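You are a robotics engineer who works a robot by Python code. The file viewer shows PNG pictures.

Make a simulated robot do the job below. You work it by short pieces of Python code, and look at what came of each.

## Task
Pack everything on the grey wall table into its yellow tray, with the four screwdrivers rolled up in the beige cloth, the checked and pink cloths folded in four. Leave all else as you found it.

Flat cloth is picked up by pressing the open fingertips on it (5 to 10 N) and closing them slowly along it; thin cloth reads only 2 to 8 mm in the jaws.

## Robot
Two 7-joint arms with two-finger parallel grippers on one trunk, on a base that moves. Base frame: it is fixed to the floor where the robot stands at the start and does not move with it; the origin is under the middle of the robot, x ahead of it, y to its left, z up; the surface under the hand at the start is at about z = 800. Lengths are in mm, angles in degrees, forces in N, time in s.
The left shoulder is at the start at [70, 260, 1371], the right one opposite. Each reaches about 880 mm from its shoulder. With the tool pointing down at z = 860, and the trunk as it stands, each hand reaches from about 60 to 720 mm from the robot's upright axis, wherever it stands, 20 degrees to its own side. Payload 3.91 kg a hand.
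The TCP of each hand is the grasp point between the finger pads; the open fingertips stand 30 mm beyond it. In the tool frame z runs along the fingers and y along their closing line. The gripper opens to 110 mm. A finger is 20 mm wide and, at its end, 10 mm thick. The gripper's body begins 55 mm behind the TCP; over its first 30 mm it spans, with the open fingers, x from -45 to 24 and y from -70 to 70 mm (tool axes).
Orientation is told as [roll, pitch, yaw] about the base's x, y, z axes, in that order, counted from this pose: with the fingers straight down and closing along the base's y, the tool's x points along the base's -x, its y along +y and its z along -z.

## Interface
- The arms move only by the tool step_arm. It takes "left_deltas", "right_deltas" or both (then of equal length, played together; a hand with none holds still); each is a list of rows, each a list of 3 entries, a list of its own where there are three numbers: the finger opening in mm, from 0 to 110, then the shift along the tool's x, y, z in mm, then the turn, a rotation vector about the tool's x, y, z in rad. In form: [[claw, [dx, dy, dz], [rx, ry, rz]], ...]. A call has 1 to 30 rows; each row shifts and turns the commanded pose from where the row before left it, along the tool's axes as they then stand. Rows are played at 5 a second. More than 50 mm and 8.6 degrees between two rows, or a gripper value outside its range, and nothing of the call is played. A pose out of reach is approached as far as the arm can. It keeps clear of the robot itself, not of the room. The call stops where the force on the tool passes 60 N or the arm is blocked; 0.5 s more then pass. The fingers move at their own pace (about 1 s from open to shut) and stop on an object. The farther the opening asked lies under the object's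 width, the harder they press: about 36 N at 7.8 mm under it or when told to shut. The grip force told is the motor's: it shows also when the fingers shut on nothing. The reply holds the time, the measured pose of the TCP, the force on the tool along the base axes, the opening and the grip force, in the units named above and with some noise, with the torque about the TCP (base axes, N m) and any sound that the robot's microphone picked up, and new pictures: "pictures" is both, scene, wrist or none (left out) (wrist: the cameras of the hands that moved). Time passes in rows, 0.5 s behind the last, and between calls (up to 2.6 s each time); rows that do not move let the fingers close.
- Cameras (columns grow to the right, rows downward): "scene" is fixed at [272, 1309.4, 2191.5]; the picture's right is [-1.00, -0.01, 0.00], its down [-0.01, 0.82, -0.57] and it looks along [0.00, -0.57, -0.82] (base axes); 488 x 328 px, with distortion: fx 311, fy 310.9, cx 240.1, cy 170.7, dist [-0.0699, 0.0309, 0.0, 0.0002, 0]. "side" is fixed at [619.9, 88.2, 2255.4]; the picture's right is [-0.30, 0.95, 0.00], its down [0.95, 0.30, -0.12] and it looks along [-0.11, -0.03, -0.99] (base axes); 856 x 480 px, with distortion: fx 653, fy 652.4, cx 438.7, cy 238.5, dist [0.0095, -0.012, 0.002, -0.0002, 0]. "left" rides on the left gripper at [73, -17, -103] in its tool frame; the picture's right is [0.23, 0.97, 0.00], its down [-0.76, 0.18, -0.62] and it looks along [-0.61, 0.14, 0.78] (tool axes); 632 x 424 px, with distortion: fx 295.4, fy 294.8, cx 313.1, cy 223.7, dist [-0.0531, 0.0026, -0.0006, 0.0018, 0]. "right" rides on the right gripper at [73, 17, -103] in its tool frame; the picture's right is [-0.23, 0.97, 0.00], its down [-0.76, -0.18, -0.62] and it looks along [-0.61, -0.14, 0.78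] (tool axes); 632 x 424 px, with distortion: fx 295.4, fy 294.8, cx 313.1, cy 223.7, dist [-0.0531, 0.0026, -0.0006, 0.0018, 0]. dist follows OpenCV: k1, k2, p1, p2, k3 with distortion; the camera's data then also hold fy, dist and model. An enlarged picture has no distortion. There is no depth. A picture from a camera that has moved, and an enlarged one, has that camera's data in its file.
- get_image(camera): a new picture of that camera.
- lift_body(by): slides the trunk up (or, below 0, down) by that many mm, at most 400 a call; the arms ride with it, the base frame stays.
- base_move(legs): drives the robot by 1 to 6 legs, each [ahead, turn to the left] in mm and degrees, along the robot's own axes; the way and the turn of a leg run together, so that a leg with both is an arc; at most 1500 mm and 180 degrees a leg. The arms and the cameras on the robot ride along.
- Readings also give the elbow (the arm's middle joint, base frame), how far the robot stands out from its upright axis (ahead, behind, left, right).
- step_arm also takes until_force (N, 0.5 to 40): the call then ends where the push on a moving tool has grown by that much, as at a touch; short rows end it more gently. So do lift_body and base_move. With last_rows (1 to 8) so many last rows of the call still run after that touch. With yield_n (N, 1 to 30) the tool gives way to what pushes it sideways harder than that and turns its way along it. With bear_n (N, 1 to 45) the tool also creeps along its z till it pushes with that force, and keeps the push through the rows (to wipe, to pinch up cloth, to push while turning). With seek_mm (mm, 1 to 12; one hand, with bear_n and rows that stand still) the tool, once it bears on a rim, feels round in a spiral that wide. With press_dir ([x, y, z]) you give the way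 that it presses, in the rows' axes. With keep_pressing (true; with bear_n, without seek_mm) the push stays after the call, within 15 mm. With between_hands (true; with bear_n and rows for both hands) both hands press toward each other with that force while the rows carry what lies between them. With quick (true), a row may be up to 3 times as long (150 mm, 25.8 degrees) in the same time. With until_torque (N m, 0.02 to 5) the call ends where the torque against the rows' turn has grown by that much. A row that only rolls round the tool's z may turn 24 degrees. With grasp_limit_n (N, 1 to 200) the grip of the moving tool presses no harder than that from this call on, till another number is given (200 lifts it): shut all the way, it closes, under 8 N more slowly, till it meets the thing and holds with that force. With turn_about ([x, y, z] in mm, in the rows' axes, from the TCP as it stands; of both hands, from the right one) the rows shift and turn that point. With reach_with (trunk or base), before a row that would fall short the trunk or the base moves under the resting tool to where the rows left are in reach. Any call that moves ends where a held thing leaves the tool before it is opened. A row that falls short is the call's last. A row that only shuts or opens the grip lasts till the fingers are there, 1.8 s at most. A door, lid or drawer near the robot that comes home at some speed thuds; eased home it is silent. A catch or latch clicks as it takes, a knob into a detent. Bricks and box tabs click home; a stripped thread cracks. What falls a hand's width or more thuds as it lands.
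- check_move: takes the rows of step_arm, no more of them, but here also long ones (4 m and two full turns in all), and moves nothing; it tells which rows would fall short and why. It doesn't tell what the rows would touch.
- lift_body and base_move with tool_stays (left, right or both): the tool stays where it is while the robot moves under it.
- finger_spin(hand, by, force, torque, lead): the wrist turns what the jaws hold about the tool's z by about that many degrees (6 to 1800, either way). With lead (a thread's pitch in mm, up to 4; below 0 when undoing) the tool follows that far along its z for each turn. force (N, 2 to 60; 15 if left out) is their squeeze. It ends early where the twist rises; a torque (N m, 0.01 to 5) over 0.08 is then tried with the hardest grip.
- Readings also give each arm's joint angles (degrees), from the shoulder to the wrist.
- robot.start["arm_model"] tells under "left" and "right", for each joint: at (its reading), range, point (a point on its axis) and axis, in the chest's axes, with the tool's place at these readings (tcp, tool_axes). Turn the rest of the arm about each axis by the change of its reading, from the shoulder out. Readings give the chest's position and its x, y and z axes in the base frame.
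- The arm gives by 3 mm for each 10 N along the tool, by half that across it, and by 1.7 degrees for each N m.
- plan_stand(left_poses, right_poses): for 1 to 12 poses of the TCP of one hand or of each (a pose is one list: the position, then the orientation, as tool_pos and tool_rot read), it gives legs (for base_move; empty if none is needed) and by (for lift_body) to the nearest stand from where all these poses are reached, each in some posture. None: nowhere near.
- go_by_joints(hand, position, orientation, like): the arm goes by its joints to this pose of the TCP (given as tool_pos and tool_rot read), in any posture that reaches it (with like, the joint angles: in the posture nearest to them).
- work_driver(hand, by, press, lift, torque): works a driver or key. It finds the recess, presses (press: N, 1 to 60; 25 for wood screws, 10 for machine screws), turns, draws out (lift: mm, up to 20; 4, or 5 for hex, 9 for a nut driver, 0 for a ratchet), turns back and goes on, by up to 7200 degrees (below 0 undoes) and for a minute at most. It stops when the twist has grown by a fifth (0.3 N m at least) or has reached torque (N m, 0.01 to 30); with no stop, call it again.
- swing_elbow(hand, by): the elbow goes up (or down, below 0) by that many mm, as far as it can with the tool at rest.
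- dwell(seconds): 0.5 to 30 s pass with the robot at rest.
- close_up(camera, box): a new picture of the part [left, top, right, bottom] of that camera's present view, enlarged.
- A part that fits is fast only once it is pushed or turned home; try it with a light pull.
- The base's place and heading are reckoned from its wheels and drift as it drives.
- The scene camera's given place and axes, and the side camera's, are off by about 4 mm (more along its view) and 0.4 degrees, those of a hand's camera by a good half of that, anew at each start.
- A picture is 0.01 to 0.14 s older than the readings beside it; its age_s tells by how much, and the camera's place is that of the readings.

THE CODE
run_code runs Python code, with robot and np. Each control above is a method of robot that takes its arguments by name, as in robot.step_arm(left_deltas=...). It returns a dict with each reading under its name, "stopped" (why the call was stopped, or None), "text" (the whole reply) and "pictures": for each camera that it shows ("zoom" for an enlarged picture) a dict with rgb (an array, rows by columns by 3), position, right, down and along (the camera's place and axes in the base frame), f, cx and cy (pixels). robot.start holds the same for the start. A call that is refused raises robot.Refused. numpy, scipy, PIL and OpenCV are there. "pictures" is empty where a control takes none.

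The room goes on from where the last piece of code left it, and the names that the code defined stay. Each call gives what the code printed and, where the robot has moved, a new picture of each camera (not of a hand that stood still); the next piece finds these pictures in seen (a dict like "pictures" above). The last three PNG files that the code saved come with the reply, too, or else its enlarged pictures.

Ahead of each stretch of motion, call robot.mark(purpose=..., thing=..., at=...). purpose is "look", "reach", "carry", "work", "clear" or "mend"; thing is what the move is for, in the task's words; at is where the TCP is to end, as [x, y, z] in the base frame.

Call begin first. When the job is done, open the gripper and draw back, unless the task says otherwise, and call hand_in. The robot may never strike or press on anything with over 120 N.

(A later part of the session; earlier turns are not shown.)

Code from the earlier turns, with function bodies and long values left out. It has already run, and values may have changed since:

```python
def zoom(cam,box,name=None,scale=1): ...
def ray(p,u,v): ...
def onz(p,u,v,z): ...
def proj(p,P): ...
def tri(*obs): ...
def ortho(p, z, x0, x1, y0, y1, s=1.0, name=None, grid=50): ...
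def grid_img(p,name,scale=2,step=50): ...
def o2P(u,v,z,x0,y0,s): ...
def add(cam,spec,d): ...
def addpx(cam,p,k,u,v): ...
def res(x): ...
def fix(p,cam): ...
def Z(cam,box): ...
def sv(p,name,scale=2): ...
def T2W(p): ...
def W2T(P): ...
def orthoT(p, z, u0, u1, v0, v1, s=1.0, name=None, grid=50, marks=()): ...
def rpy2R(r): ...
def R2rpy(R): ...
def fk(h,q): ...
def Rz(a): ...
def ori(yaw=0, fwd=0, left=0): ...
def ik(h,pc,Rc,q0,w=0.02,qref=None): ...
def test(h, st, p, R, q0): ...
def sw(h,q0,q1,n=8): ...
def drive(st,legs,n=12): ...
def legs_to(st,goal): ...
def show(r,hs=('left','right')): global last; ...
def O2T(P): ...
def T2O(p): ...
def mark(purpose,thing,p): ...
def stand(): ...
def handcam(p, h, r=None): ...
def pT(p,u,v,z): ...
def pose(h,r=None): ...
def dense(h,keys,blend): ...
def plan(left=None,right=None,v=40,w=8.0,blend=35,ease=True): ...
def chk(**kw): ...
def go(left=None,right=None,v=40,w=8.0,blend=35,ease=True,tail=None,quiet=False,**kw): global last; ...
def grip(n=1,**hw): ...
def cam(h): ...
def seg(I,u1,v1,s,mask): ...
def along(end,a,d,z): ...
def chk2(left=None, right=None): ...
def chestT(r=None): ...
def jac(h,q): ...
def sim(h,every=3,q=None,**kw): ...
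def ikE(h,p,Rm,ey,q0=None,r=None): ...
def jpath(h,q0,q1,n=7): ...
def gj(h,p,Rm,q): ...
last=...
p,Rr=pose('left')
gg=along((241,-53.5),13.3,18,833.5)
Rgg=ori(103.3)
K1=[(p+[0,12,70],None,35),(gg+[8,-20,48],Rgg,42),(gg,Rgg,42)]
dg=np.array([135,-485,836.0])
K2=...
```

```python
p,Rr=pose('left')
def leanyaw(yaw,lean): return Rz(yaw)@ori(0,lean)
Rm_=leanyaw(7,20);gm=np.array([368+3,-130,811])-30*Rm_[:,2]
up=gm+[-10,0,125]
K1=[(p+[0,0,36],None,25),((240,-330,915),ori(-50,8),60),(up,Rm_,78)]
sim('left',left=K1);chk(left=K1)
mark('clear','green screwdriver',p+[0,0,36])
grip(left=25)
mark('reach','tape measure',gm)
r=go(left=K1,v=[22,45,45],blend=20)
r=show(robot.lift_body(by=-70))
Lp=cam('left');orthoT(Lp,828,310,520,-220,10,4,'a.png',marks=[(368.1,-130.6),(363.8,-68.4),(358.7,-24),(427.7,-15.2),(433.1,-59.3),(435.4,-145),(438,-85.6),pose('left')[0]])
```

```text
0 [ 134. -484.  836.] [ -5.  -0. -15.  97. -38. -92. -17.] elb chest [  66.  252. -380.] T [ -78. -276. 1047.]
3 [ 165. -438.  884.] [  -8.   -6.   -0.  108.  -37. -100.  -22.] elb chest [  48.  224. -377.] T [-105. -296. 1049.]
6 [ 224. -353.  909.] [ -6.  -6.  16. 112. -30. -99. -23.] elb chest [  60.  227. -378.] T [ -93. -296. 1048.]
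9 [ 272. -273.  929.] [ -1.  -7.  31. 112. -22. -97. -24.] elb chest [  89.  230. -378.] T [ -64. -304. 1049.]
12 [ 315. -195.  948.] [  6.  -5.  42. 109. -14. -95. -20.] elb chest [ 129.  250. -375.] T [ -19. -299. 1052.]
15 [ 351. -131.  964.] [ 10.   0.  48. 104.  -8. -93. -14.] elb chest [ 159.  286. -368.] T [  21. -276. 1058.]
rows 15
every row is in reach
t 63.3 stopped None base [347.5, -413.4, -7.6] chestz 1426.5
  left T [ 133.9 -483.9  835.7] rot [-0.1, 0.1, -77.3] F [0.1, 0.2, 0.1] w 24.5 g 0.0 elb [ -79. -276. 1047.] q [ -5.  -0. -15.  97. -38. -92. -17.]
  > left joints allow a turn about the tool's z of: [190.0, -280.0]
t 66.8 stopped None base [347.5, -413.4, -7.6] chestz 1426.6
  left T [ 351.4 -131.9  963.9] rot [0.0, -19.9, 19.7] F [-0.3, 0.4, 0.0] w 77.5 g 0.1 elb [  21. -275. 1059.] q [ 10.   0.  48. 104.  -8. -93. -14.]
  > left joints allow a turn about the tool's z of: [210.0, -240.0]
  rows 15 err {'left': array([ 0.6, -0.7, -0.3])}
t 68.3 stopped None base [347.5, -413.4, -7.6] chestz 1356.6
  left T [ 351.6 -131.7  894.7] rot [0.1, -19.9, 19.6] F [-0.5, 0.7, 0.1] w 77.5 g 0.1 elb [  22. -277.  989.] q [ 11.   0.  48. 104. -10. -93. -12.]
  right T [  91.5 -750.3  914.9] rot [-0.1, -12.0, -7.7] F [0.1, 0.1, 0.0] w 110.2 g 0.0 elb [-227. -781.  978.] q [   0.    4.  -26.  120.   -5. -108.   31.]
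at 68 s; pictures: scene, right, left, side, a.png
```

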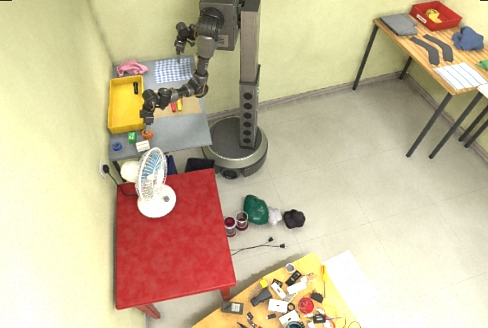

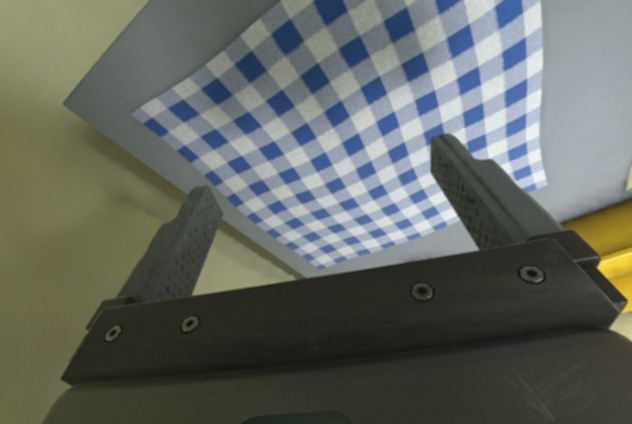

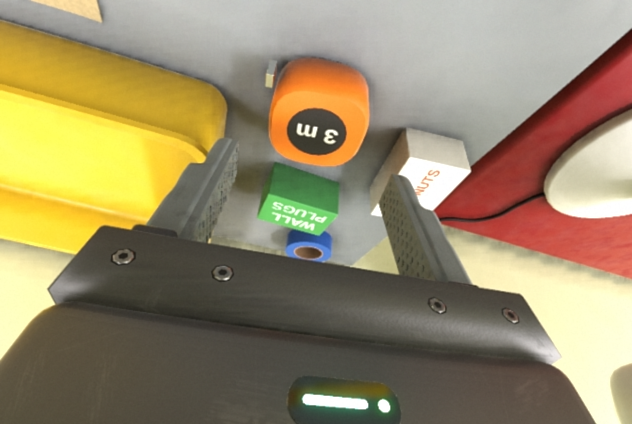

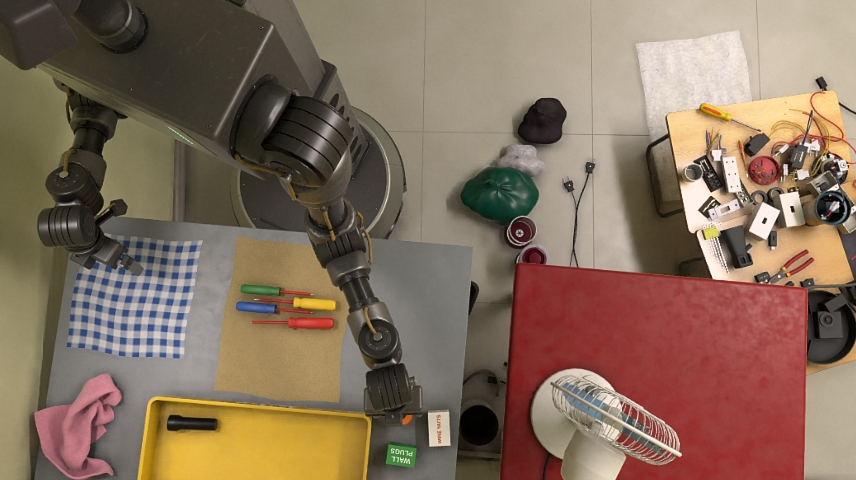

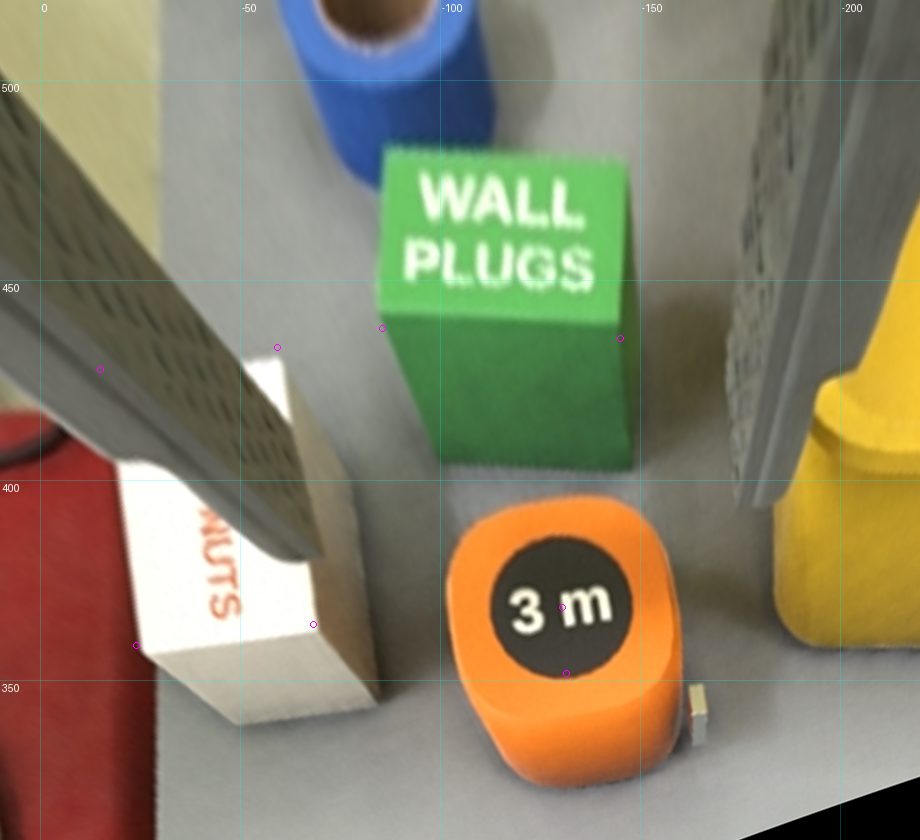

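```python
go(left=[(gm,Rm_,76)],v=22,quiet=True)
r=grip(left=30,grasp_limit_n=20)
Rd=leanyaw(0,20);dm=np.array([544+3,-246,811+3.5])-30*Rd[:,2]
K2=[(gm+[6,0,78],leanyaw(6,20)),(dm+[-8,0,74],Rd),(dm+[0,0,1],Rd)]
sim('left',left=K2,every=4);chk(left=K2)
```

```text
rows 4 err {'left': array([ 0.3, -0.2, -0.7])}
t 71.3 stopped None base [347.5, -413.4, -7.6] chestz 1356.6
  left T [ 360.8 -131.8  839.1] rot [0.1, -19.8, 19.5] F [-0.5, 0.0, 0.6] w 56.4 g 21.2 elb [  15. -266.  987.] q [  9.   2.  46.  94.  -9. -82. -11.]
  > left joints allow a turn about the tool's z of: [280.0, -340.0]
0 [ 361. -132.  839.] [  9.   2.  46.  94.  -9. -82. -11.] elb chest [ 150.  294. -370.] T [  15. -265.  987.]
4 [ 418. -167.  917.] [ 16.   6.  38.  96.  -9. -93.  -6.] elb chest [ 199.  319. -352.] T [  69. -259. 1004.]
8 [ 530. -245.  896.] [ 30.  12.  20.  68.  -6. -80.   2.] elb chest [ 278.  351. -304.] T [ 155. -256. 1052.]
10 [ 537. -246.  844.] [ 31.  13.  19.  55.  -5. -69.   2.] elb chest [ 285.  356. -298.] T [ 163. -254. 1059.]
rows 10
every row is in reach
at 71 s; pictures: scene, left, side
```

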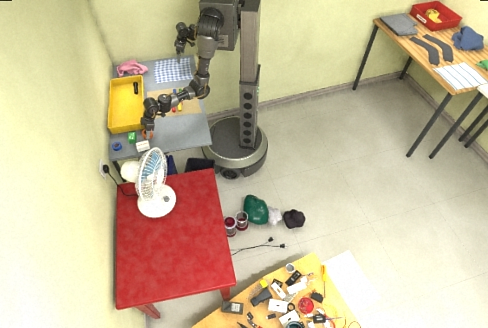

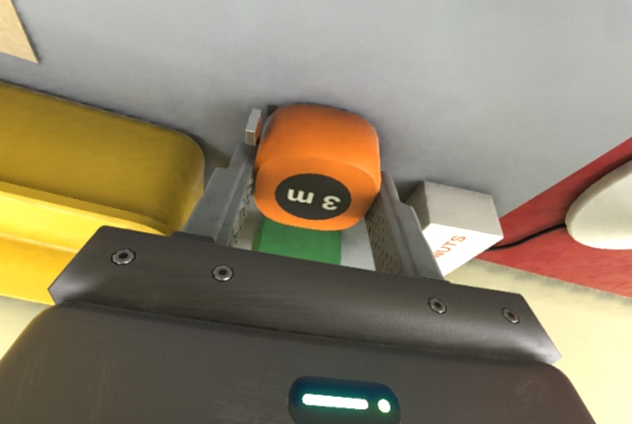

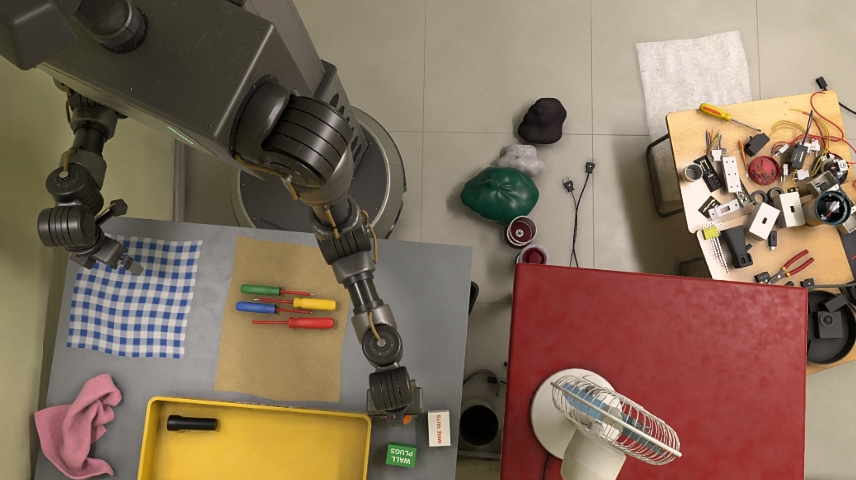

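```python
mark('carry','tape measure',dm)
K2=[(gm+[4,3,80],leanyaw(7,20)),(dm+[-5,0,74],Rd),(dm+[0,0,0.5],Rd)]
r=go(left=K2,v=[28,40,20],blend=14)
```

```text
t 74.8 stopped None base [347.5, -413.4, -7.6] chestz 1356.6
  left T [ 536.3 -246.1  843.1] rot [-0.1, -20.2, 12.7] F [-0.4, 0.4, -1.0] w 56.4 g 21.1 elb [ 162. -256. 1058.] q [ 31.  13.  19.  56.  -4. -69.   1.]
  > left joints allow a turn about the tool's z of: [320.0, -320.0]
  rows 13 err {'left': array([-0.5, -0.1, -0.1])}
at 75 s; pictures: scene, left, side
```

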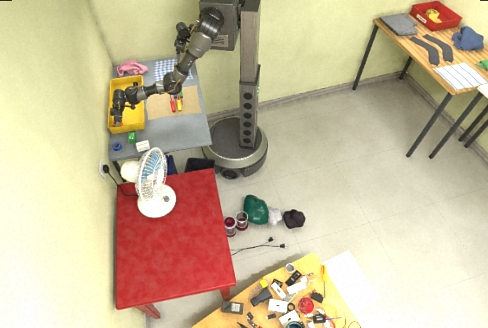

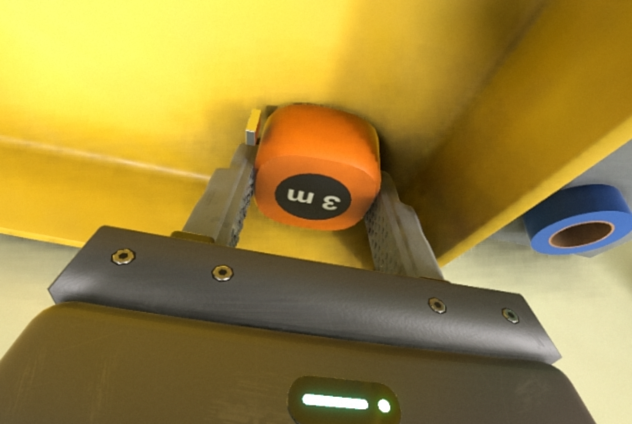

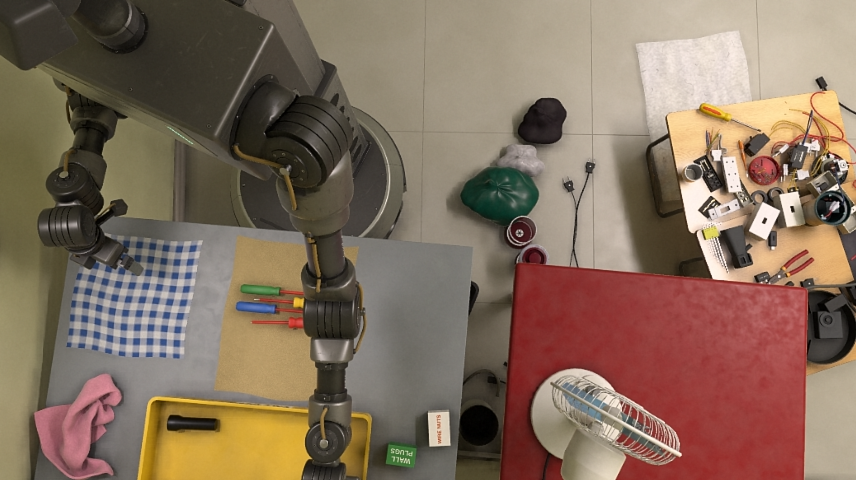

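```python
Lp=cam('left');print('far floor edge',pT(Lp,0,143,804),pT(Lp,190,183,804),'far rim',pT(Lp,0,232,860),pT(Lp,80,244,860),'left floor',pT(Lp,480,90,804),'tape roll',pT(Lp,582,235,819),pT(Lp,582,235,821))
p,Rr=pose('left')
mark('clear','tape measure',p+[-5,0,66])
grip(left=63)
Rn=leanyaw(7.5,20);gn=np.array([395.8+2,-41.2,811])-30*Rn[:,2]
K1=[(p+[-6,0,68],None,63),(gn+[0,-12,62],Rn,64),(gn,Rn,64)]
mark('reach','wire nuts box',gn)
r=go(left=K1,v=[28,45,22],blend=14)
```

```text
far floor edge [ 586.4 -431.4  804. ] [ 590.4 -317.2  804. ] far rim [ 583.1 -394.9  860. ] [ 579.7 -353.3  860. ] left floor [ 488.8 -191.7  804. ] tape roll [544.5 -81.5 819. ] [542.2 -85.3 821. ]
t 76.2 stopped None base [347.5, -413.4, -7.6] chestz 1356.6
  left T [ 536.5 -246.   843.7] rot [-0.1, -20.2, 12.7] F [-0.3, 0.3, 0.1] w 63.2 g 0.1 elb [ 162. -256. 1058.] q [ 31.  13.  19.  56.  -4. -69.   1.]
  > left joints allow a turn about the tool's z of: [320.0, -320.0]
t 79.0 stopped None base [347.5, -413.4, -7.6] chestz 1356.6
  left T [387.6 -42.1 839.1] rot [0.0, -20.3, 20.0] F [-0.4, 0.4, 0.2] w 63.2 g 0.2 elb [  66. -224. 1006.] q [ 16.  10.  58.  81. -14. -80. -17.]
  > left joints allow a turn about the tool's z of: [270.0, -340.0]
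  rows 12 err {'left': array([ 0. ,  0.5, -0.1])}
at 79 s; pictures: scene, left, side
```

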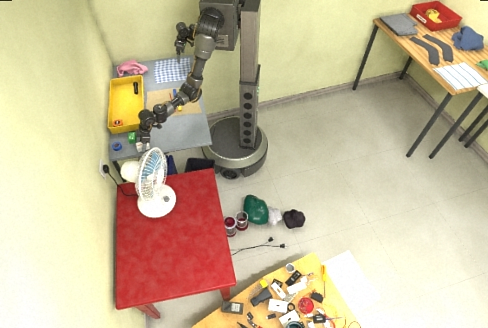

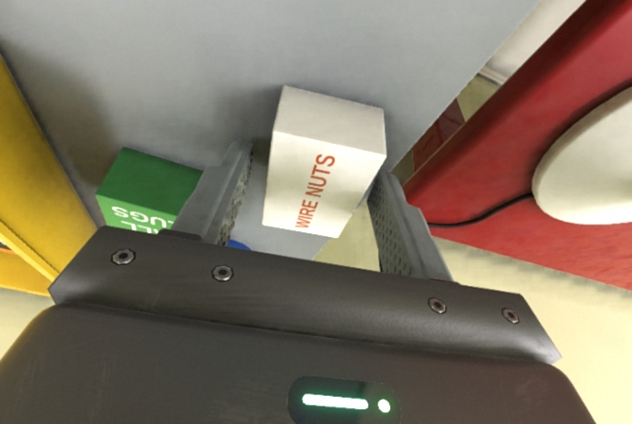

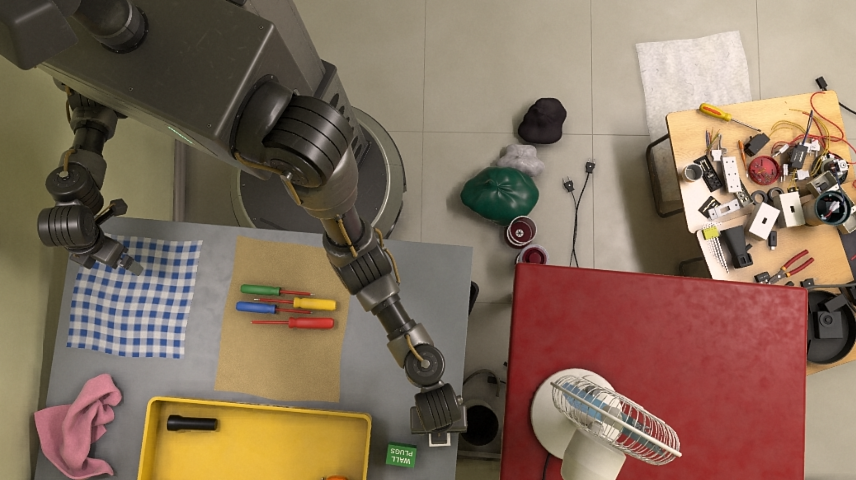

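```python
r=grip(left=20,grasp_limit_n=8)
dn=np.array([541+2,-317,811+3.5])-30*Rd[:,2]
K2=[(gn+[6,-6,80],leanyaw(7,20)),(dn+[-5,0,74],Rd),(dn,Rd)]
chk(left=K2)
mark('carry','wire nuts box',dn)
r=go(left=K2,v=[28,42,20],blend=14)
```

```text
t 80.5 stopped None base [347.5, -413.4, -7.6] chestz 1356.6
  left T [387.9 -41.8 839.1] rot [0.0, -20.2, 20.0] F [-0.5, 0.1, 0.2] w 44.2 g 6.3 elb [  67. -224. 1006.] q [ 16.  10.  58.  81. -14. -80. -17.]
  > left joints allow a turn about the tool's z of: [270.0, -340.0]
rows 12
every row is in reach
t 83.8 stopped None base [347.5, -413.4, -7.6] chestz 1356.6
  left T [ 533.9 -316.8  843.2] rot [0.0, -19.9, 12.9] F [0.1, 0.4, 0.6] w 44.2 g 6.7 elb [ 162. -280. 1058.] q [ 32.  10.  10.  56.  -2. -69.  10.]
  > left joints allow a turn about the tool's z of: [330.0, -310.0]
  rows 15 err {'left': array([1.2, 0.2, 0.5])}
at 84 s; pictures: scene, left, side
```

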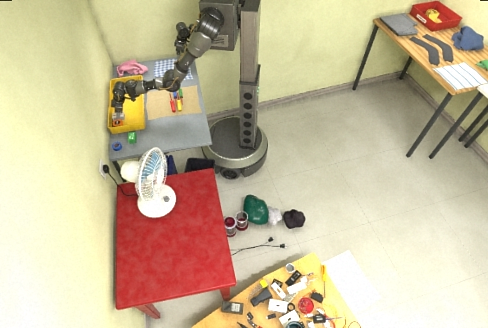

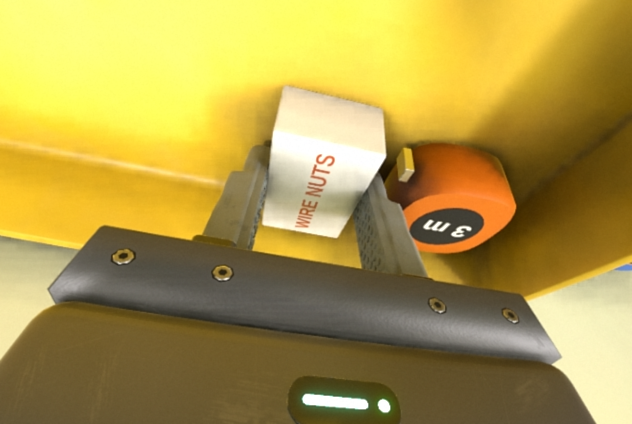

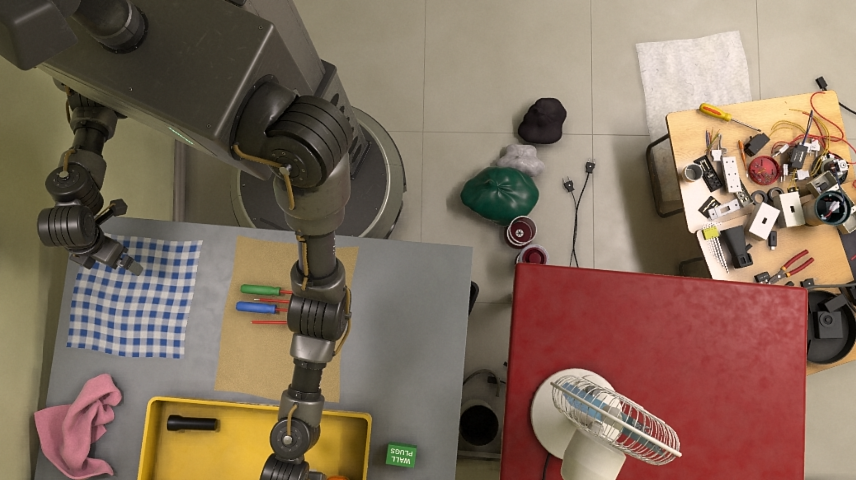

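```python
p,Rr=pose('left')
mark('clear','wire nuts box',p+[-5,0,66])
grip(left=50)
Rp_=leanyaw(-3.5,20);gp=np.array([456.4+2,-116,814])-30*Rp_[:,2]
K1=[(p+[-6,0,68],None,50),(gp+[0,0,64],Rp_,76),(gp,Rp_,76)]
mark('reach','wall plugs box',gp)
r=go(left=K1,v=[28,42,22],blend=12)
```

```text
t 84.4 stopped None base [347.5, -413.4, -7.6] chestz 1356.6
  left T [ 533.5 -317.   842.7] rot [0.0, -19.9, 12.9] F [-0.3, 0.3, 0.2] w 50.0 g 0.1 elb [ 162. -280. 1058.] q [ 32.  10.  10.  56.  -2. -69.  10.]
  > left joints allow a turn about the tool's z of: [330.0, -310.0]
t 87.3 stopped None base [347.5, -413.4, -7.6] chestz 1356.6
  left T [ 448.5 -115.2  842. ] rot [-0.1, -19.7, 9.2] F [-0.3, 0.3, 0.1] w 77.2 g 0.1 elb [  98. -227. 1020.] q [ 20.  12.  46.  73. -17. -78. -14.]
  > left joints allow a turn about the tool's z of: [270.0, -340.0]
  rows 12 err {'left': array([ 0.3,  0.2, -0.2])}
at 87 s; pictures: scene, left, side
```

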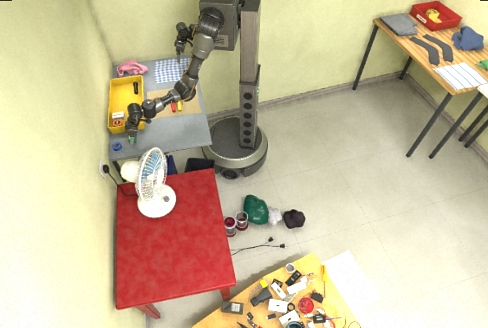

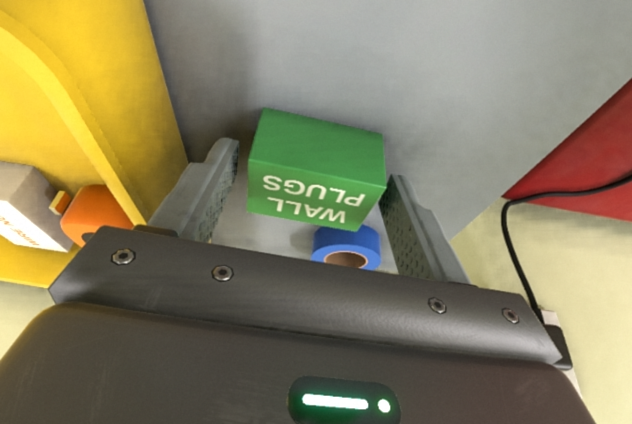

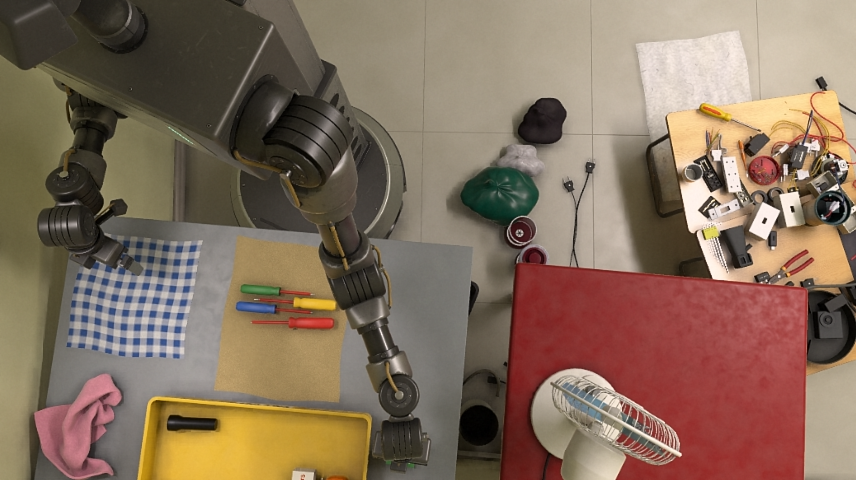

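```python
Lp=cam('left');print('tape roll near top edge',pT(Lp,345,244,819),'hole',pT(Lp,345,261,819),'left',pT(Lp,381,262,819),'right',pT(Lp,311,257,819),'bottom',pT(Lp,348,224,800))
r=grip(left=30,grasp_limit_n=8)
dp=np.array([552+2,-385,814+3.5])-30*Rd[:,2]
K2=[(gp+[4,2,80],Rp_),(dp+[-5,0,74],Rd),(dp,Rd)]
chk(left=K2)
mark('carry','wall plugs box',dp)
r=go(left=K2,v=[28,42,20],blend=14)
```

```text
tape roll near top edge [516.6 -84.8 819. ] hole [542.4 -78.2 819. ] left [535.7 -52.5 819. ] right [ 543.8 -103.9  819. ] bottom [520.6 -82.  800. ]
t 89.1 stopped None base [347.5, -413.4, -7.6] chestz 1356.6
  left T [ 448.6 -115.6  842. ] rot [-0.1, -19.7, 9.3] F [-0.3, 0.3, 0.2] w 58.8 g 7.9 elb [  98. -227. 1020.] q [ 20.  12.  46.  73. -17. -78. -13.]
  > left joints allow a turn about the tool's z of: [270.0, -340.0]
rows 12
every row is in reach
t 92.6 stopped None base [347.5, -413.4, -7.6] chestz 1356.6
  left T [ 542.8 -385.1  846.2] rot [0.1, -20.2, 12.5] F [-0.3, 0.2, -0.3] w 58.8 g 7.6 elb [ 179. -310. 1075.] q [ 37.   7.   1.  49.   0. -67.  16.]
  > left joints allow a turn about the tool's z of: [330.0, -310.0]
  rows 15 err {'left': array([-0.9, -0.1,  0.5])}
at 93 s; pictures: scene, left, side
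```

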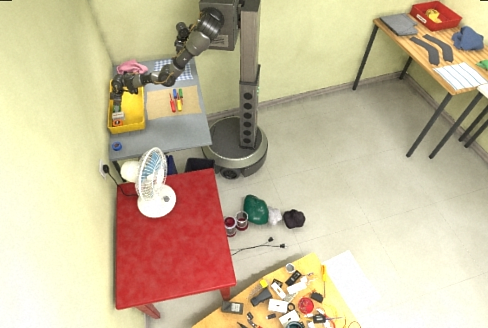

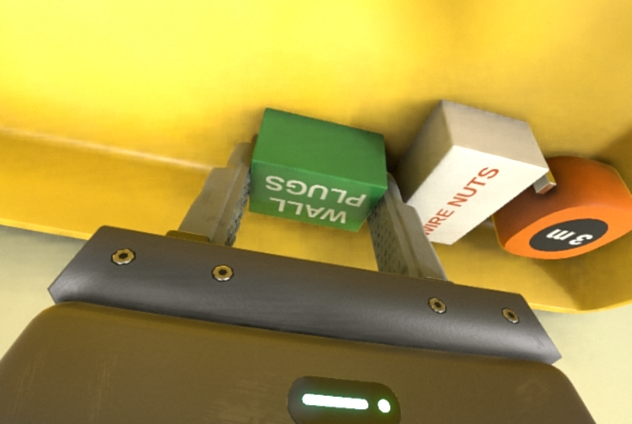

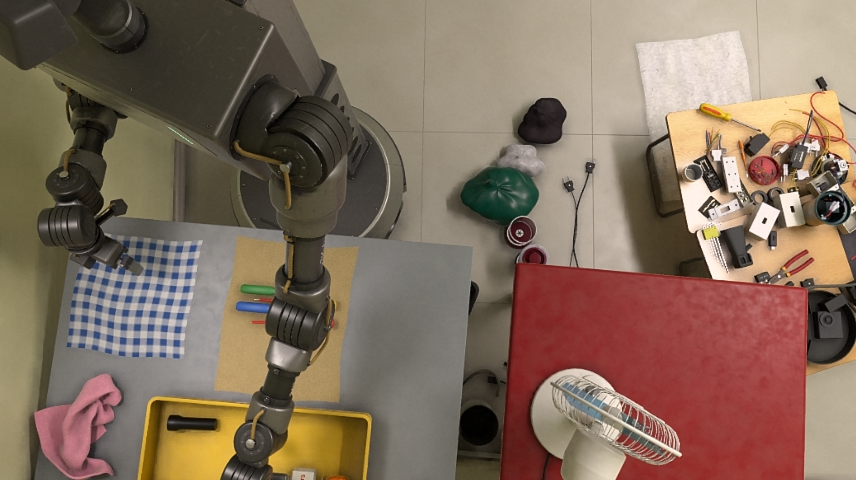

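```python
p,Rr=pose('left')
Rr_=leanyaw(0,24);gr=np.array([545+1.5,-77,807.5])-30*Rr_[:,2]
dr=np.array([546+1.5,-456,807.5+3.3])-30*Rr_[:,2]
K1=[(p+[-6,0,66],None,64),(gr+[-6,0,70],Rr_,72),(gr,Rr_,72)]
K2=[(gr+[-4,0,80],Rr_),(dr+[-5,0,74],Rr_),(dr,Rr_)]
chk(left=K1+K2)
mark('clear','wall plugs box',p+[-5,0,66])
grip(left=64)
mark('reach','tape roll',gr)
r=go(left=K1,v=[28,45,22],blend=12)
```

```text
rows 24
every row is in reach
t 93.2 stopped None base [347.5, -413.4, -7.6] chestz 1356.6
  left T [ 543.  -385.1  845.7] rot [0.1, -20.2, 12.5] F [-0.3, 0.1, 0.2] w 63.9 g 0.1 elb [ 179. -310. 1075.] q [ 37.   7.   1.  49.   0. -67.  16.]
  > left joints allow a turn about the tool's z of: [330.0, -310.0]
t 96.4 stopped None base [347.5, -413.4, -7.6] chestz 1356.6
  left T [534.2 -75.9 834.5] rot [-0.2, -24.0, 12.7] F [-0.5, 0.3, 0.0] w 72.8 g 0.1 elb [ 173. -173. 1083.] q [ 32.  25.  37.  42. -15. -59.  -9.]
  > left joints allow a turn about the tool's z of: [310.0, -320.0]
  rows 14 err {'left': array([-0.1,  1.1, -0.4])}
at 96 s; pictures: scene, left, side
```

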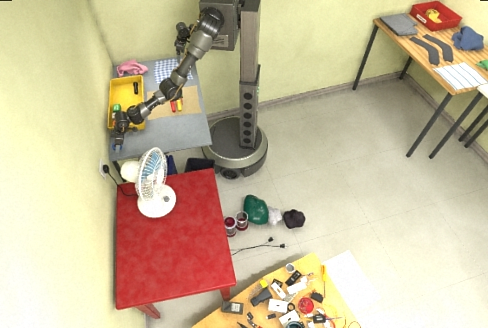

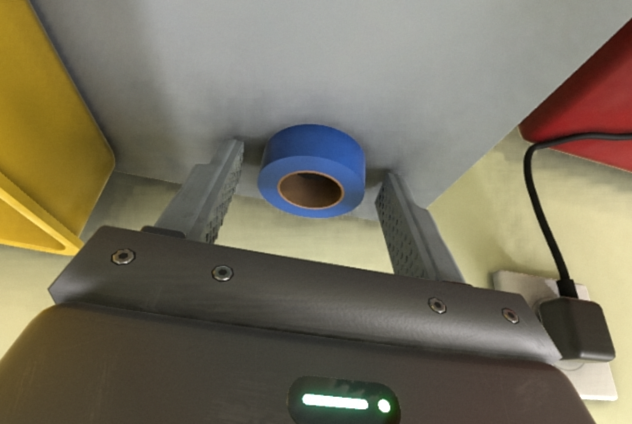

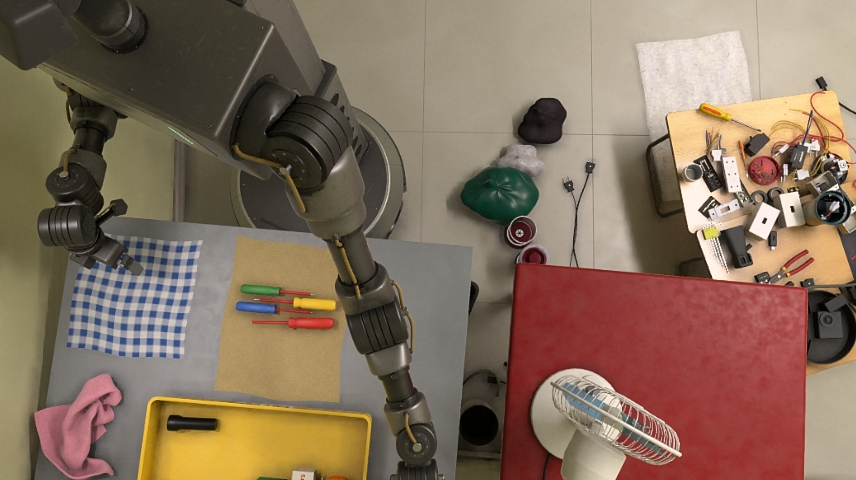

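```python
r=grip(left=25,grasp_limit_n=12)
dr=np.array([547+1.5,-460,807.5+3.3])-30*Rr_[:,2]
K2=[(gr+[-3,0,80],Rr_),(dr+[-5,0,74],Rr_),(dr,Rr_)]
mark('carry','tape roll',dr)
r=go(left=K2,v=[28,45,20],blend=14)
```

```text
t 98.1 stopped None base [347.5, -413.4, -7.6] chestz 1356.6
  left T [534.  -76.5 834.8] rot [-0.2, -24.0, 12.7] F [-0.4, 0.1, -0.1] w 53.4 g 10.1 elb [ 173. -173. 1083.] q [ 31.  25.  37.  43. -15. -59.  -9.]
  > left joints allow a turn about the tool's z of: [310.0, -320.0]
t 101.7 stopped None base [347.5, -413.4, -7.6] chestz 1356.6
  left T [ 537.  -460.3  838.4] rot [0.2, -24.2, 12.6] F [0.0, 0.2, 1.5] w 53.4 g 10.0 elb [ 179. -347. 1083.] q [ 39.   3.  -9.  44.   6. -60.  22.]
  > left joints allow a turn about the tool's z of: [340.0, -300.0]
  rows 16 err {'left': array([ 0.7, -0.3,  0.2])}
at 102 s; pictures: scene, left, side
```

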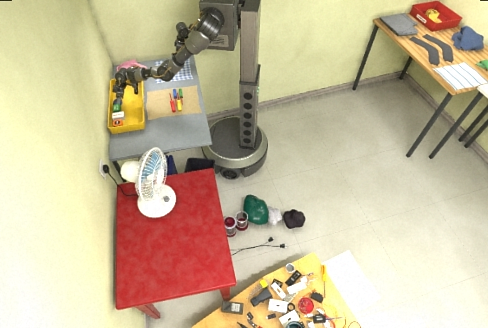

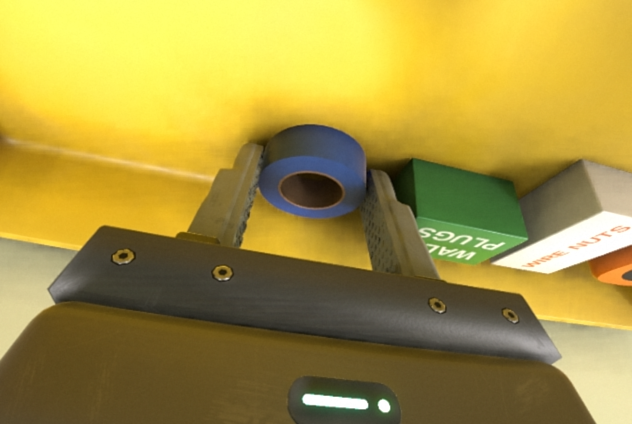

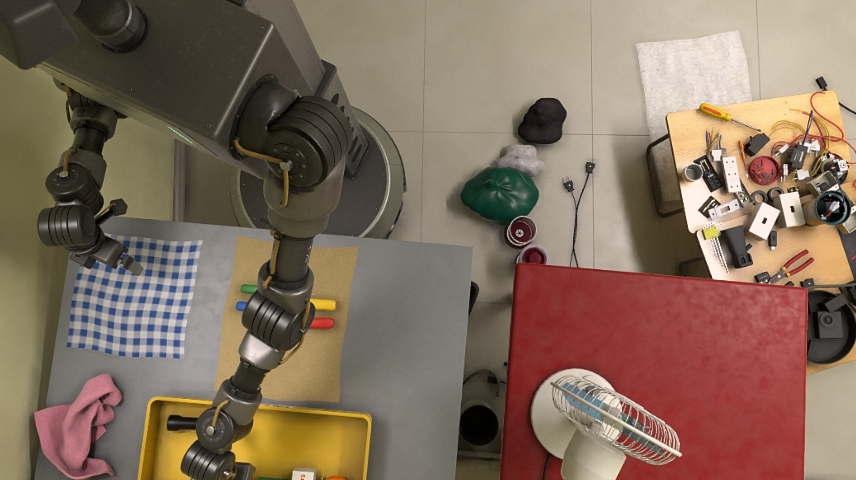

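```python
p,Rr=pose('left')
mark('clear','tape roll',p+[0,0,70])
grip(left=59,grasp_limit_n=200)
r=show(robot.lift_body(by=68))
def fake(hd):
    f=dict(last);x,y,h0=last['robot x, y, heading'];M=Rz(hd);c=np.array([x,y,0])
    for h in('left','right'):
        f[h+'_tool_pos']=c+M@(np.array(last[h+'_tool_pos'])-c);f[h+'_tool_rot']=R2rpy(M@rpy2R(last[h+'_tool_rot']))
    f['chest axes']=(M@np.array(last['chest axes']).T).T
    return f
sav=last
for hd in (24,30):
    last=sav;last=fake(hd);print('turn',hd)
    KL=[((55,-304,870),ori(-90),36),((55,-304,832),ori(-90),36),((126,-304,888),ori(-90,-10)),((195,-304,855),ori(-90,-25))]
    KR=[((50,-476,870),ori(90),36),((50,-476,832),ori(90),36),((126,-476,888),ori(90,-10)),((195,-476,855),ori(90,-25))]
    sim('left',every=4,left=KL,right=KR);sim('right',every=4,left=KL,right=KR)
last=sav
```

```text
t 102.5 stopped None base [347.5, -413.4, -7.6] chestz 1356.6
  left T [ 536.9 -460.3  837.5] rot [0.2, -24.2, 12.6] F [-0.4, 0.2, 0.1] w 59.2 g 0.0 elb [ 179. -347. 1082.] q [ 39.   3.  -9.  44.   6. -60.  22.]
  > left joints allow a turn about the tool's z of: [340.0, -300.0]
t 103.9 stopped None base [347.5, -413.4, -7.6] chestz 1424.7
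  left T [ 536.7 -459.9  904.8] rot [0.3, -24.1, 12.6] F [-0.4, 0.3, 0.0] w 59.2 g 0.0 elb [ 180. -344. 1150.] q [ 39.   3. -10.  44.   5. -60.  23.]
  right T [  91.5 -750.7  982.3] rot [-0.1, -11.9, -7.6] F [0.1, -0.7, -0.5] w 110.2 g 0.0 elb [-227. -782. 1047.] q [   0.    4.  -26.  120.   -4. -108.   31.]
turn 24
0 [ 459. -153.  905.] [ 39.   3. -10.  43.   5. -60.  23.] elb chest [ 332.  276. -274.] T [  86. -192. 1151.]
4 [ 364. -188.  897.] [ 22.   5.  -7.  73. -12. -74.  10.] elb chest [ 238.  292. -339.] T [  -9. -182. 1086.]
8 [ 256. -229.  887.] [  9.   1.   2.  91. -34. -85.  -6.] elb chest [ 156.  266. -370.] T [ -89. -213. 1055.]
12 [ 149. -269.  878.] [ -3.  -8.  10. 103. -52. -95. -26.] elb chest [  83.  213. -376.] T [-159. -272. 1048.]
16 [  55. -304.  852.] [-12.  -7.   3. 106. -63. -97. -35.] elb chest [  21.  216. -374.] T [-220. -273. 1051.]
20 [ 179. -304.  862.] [  16.  -13.   14.   71.  -52. -116.  -48.] elb chest [ 204.  181. -346.] T [ -36. -295. 1078.]
21 [ 195. -304.  855.] [  21.  -11.   12.   61.  -49. -114.  -47.] elb chest [ 233.  193. -336.] T [  -7. -281. 1089.]
0 [ 171. -600.  982.] [   0.    4.  -26.  120.   -4. -108.   31.] elb chest [ 100. -274. -378.] T [-109. -757. 1047.]
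4 [ 142. -570.  956.] [  -3.    2.  -28.  118.   -8. -105.   16.] elb chest [  79. -261. -380.] T [-131. -744. 1045.]
8 [ 110. -538.  926.] [  -5.    0.  -31.  113.  -14. -103.    1.] elb chest [  65. -247. -379.] T [-147. -732. 1045.]
12 [  78. -505.  896.] [  -5.   -1.  -35.  107.  -21. -101.  -11.] elb chest [  61. -236. -379.] T [-151. -721. 1046.]
16 [  50. -476.  852.] [ -3.  -1. -42.  96. -27. -95. -17.] elb chest [  76. -233. -379.] T [-137. -717. 1046.]
20 [ 179. -476.  862.] [  16.  -18.   -9.   65.  -26. -106.  -43.] elb chest [ 200. -137. -335.] T [ -19. -613. 1090.]
21 [ 195. -476.  855.] [  22.  -18.   -7.   55.  -25. -105.  -45.] elb chest [ 231. -138. -321.] T [  12. -612. 1103.]
turn 30
0 [420. -83. 905.] [ 39.   3. -10.  43.   5. -60.  23.] elb chest [ 332.  276. -274.] T [  53. -161. 1151.]
4 [ 335. -135.  897.] [ 23.   5.  -8.  72. -12. -74.  10.] elb chest [ 243.  290. -336.] T [ -37. -162. 1088.]
8 [ 239. -193.  888.] [ 10.   1.  -1.  89. -34. -84.  -5.] elb chest [ 167.  268. -367.] T [-108. -197. 1058.]
12 [ 143. -251.  878.] [ -0.  -7.   5.  99. -52. -94. -24.] elb chest [ 100.  218. -376.] T [-166. -258. 1049.]
16 [  56. -303.  858.] [ -9.  -8.  -1. 103. -64. -99. -36.] elb chest [  43.  206. -375.] T [-220. -279. 1050.]
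20 [ 179. -304.  863.] [  20.  -14.    6.   63.  -52. -113.  -45.] elb chest [ 226.  174. -335.] T [ -34. -280. 1090.]
21 [ 195. -304.  855.] [  26.  -12.    3.   51.  -49. -109.  -45.] elb chest [ 260.  184. -319.] T [  -2. -264. 1105.]
0 [ 180. -558.  982.] [   0.    4.  -26.  120.   -4. -108.   30.] elb chest [ 100. -274. -378.] T [ -82. -743. 1047.]
4 [ 150. -539.  956.] [  -3.    3.  -27.  118.   -8. -105.   16.] elb chest [  77. -263. -380.] T [-107. -736. 1045.]
8 [ 116. -517.  927.] [  -6.    1.  -29.  114.  -13. -103.    2.] elb chest [  58. -253. -379.] T [-127. -729. 1045.]
12 [  81. -496.  897.] [  -7.    0.  -33.  109.  -19. -101.  -10.] elb chest [  50. -246. -379.] T [-137. -724. 1046.]
16 [  51. -477.  859.] [ -6.   1. -38. 101. -25. -97. -18.] elb chest [  56. -246. -379.] T [-130. -723. 1046.]
20 [ 179. -476.  863.] [  13.  -16.   -4.   73.  -24. -109.  -46.] elb chest [ 179. -151. -347.] T [ -25. -608. 1078.]
21 [ 195. -476.  855.] [  17.  -16.   -2.   64.  -23. -108.  -47.] elb chest [ 208. -153. -337.] T [   4. -605. 1088.]
at 104 s; pictures: scene, right, left, side
```

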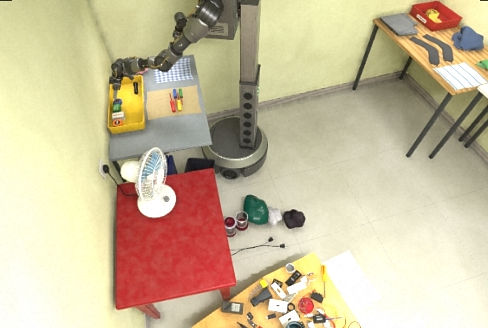

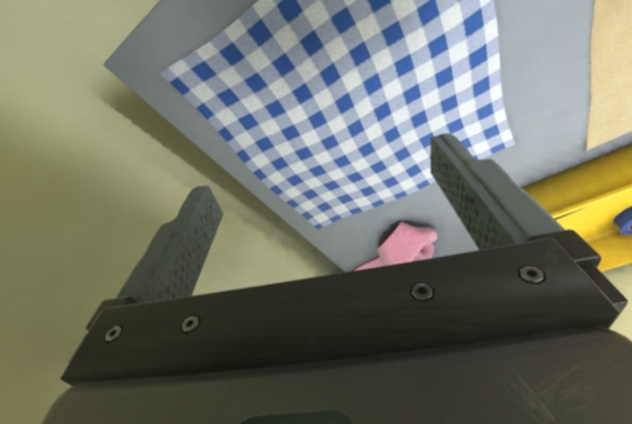

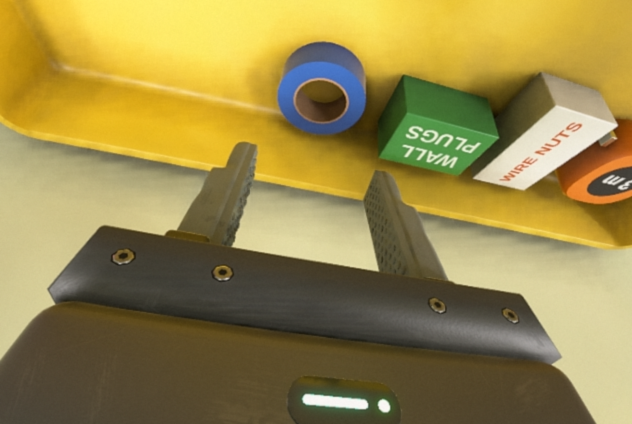

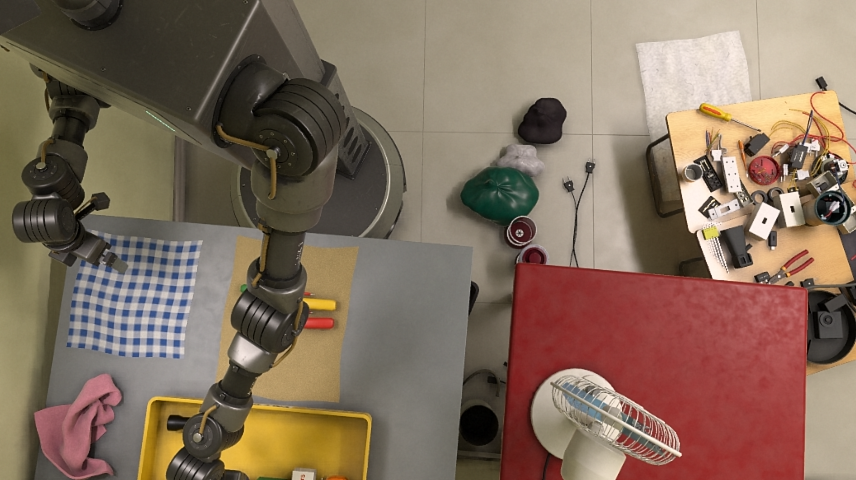

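```python
mark('reach','beige cloth',(50,-304,875))
r=show(robot.base_move(legs=[[0,30]]));print(stand())
Rp=cam('right');Lp=cam('left')
orthoT(Rp,801,0,400,-720,-240,2.5,'a.png',marks=[(298.2,-610.3),(359.7,-536.3),(362.2,-263.8),(36.5,-602.6)])
orthoT(Z('side',[195,225,375,410]),801,0,400,-580,-220,2.5,'b.png')
```

```text
t 106.2 stopped None base [344.2, -415.8, 22.2] chestz 1424.7
  left T [419.7 -80.3 904.8] rot [0.2, -24.2, 42.7] F [-0.5, -0.1, -0.1] w 59.2 g 0.0 elb [  53. -160. 1151.] q [ 39.   3. -10.  43.   5. -60.  23.]
  right T [ 179.8 -555.3  982.6] rot [-0.1, -11.9, 22.5] F [0.3, -0.3, -0.2] w 110.2 g 0.1 elb [ -81. -742. 1047.] q [   0.    4.  -26.  120.   -4. -108.   31.]
[-228.27680171 -490.68768732    9.51834592]
at 106 s; pictures: scene, right, left, side, a.png, b.png
```

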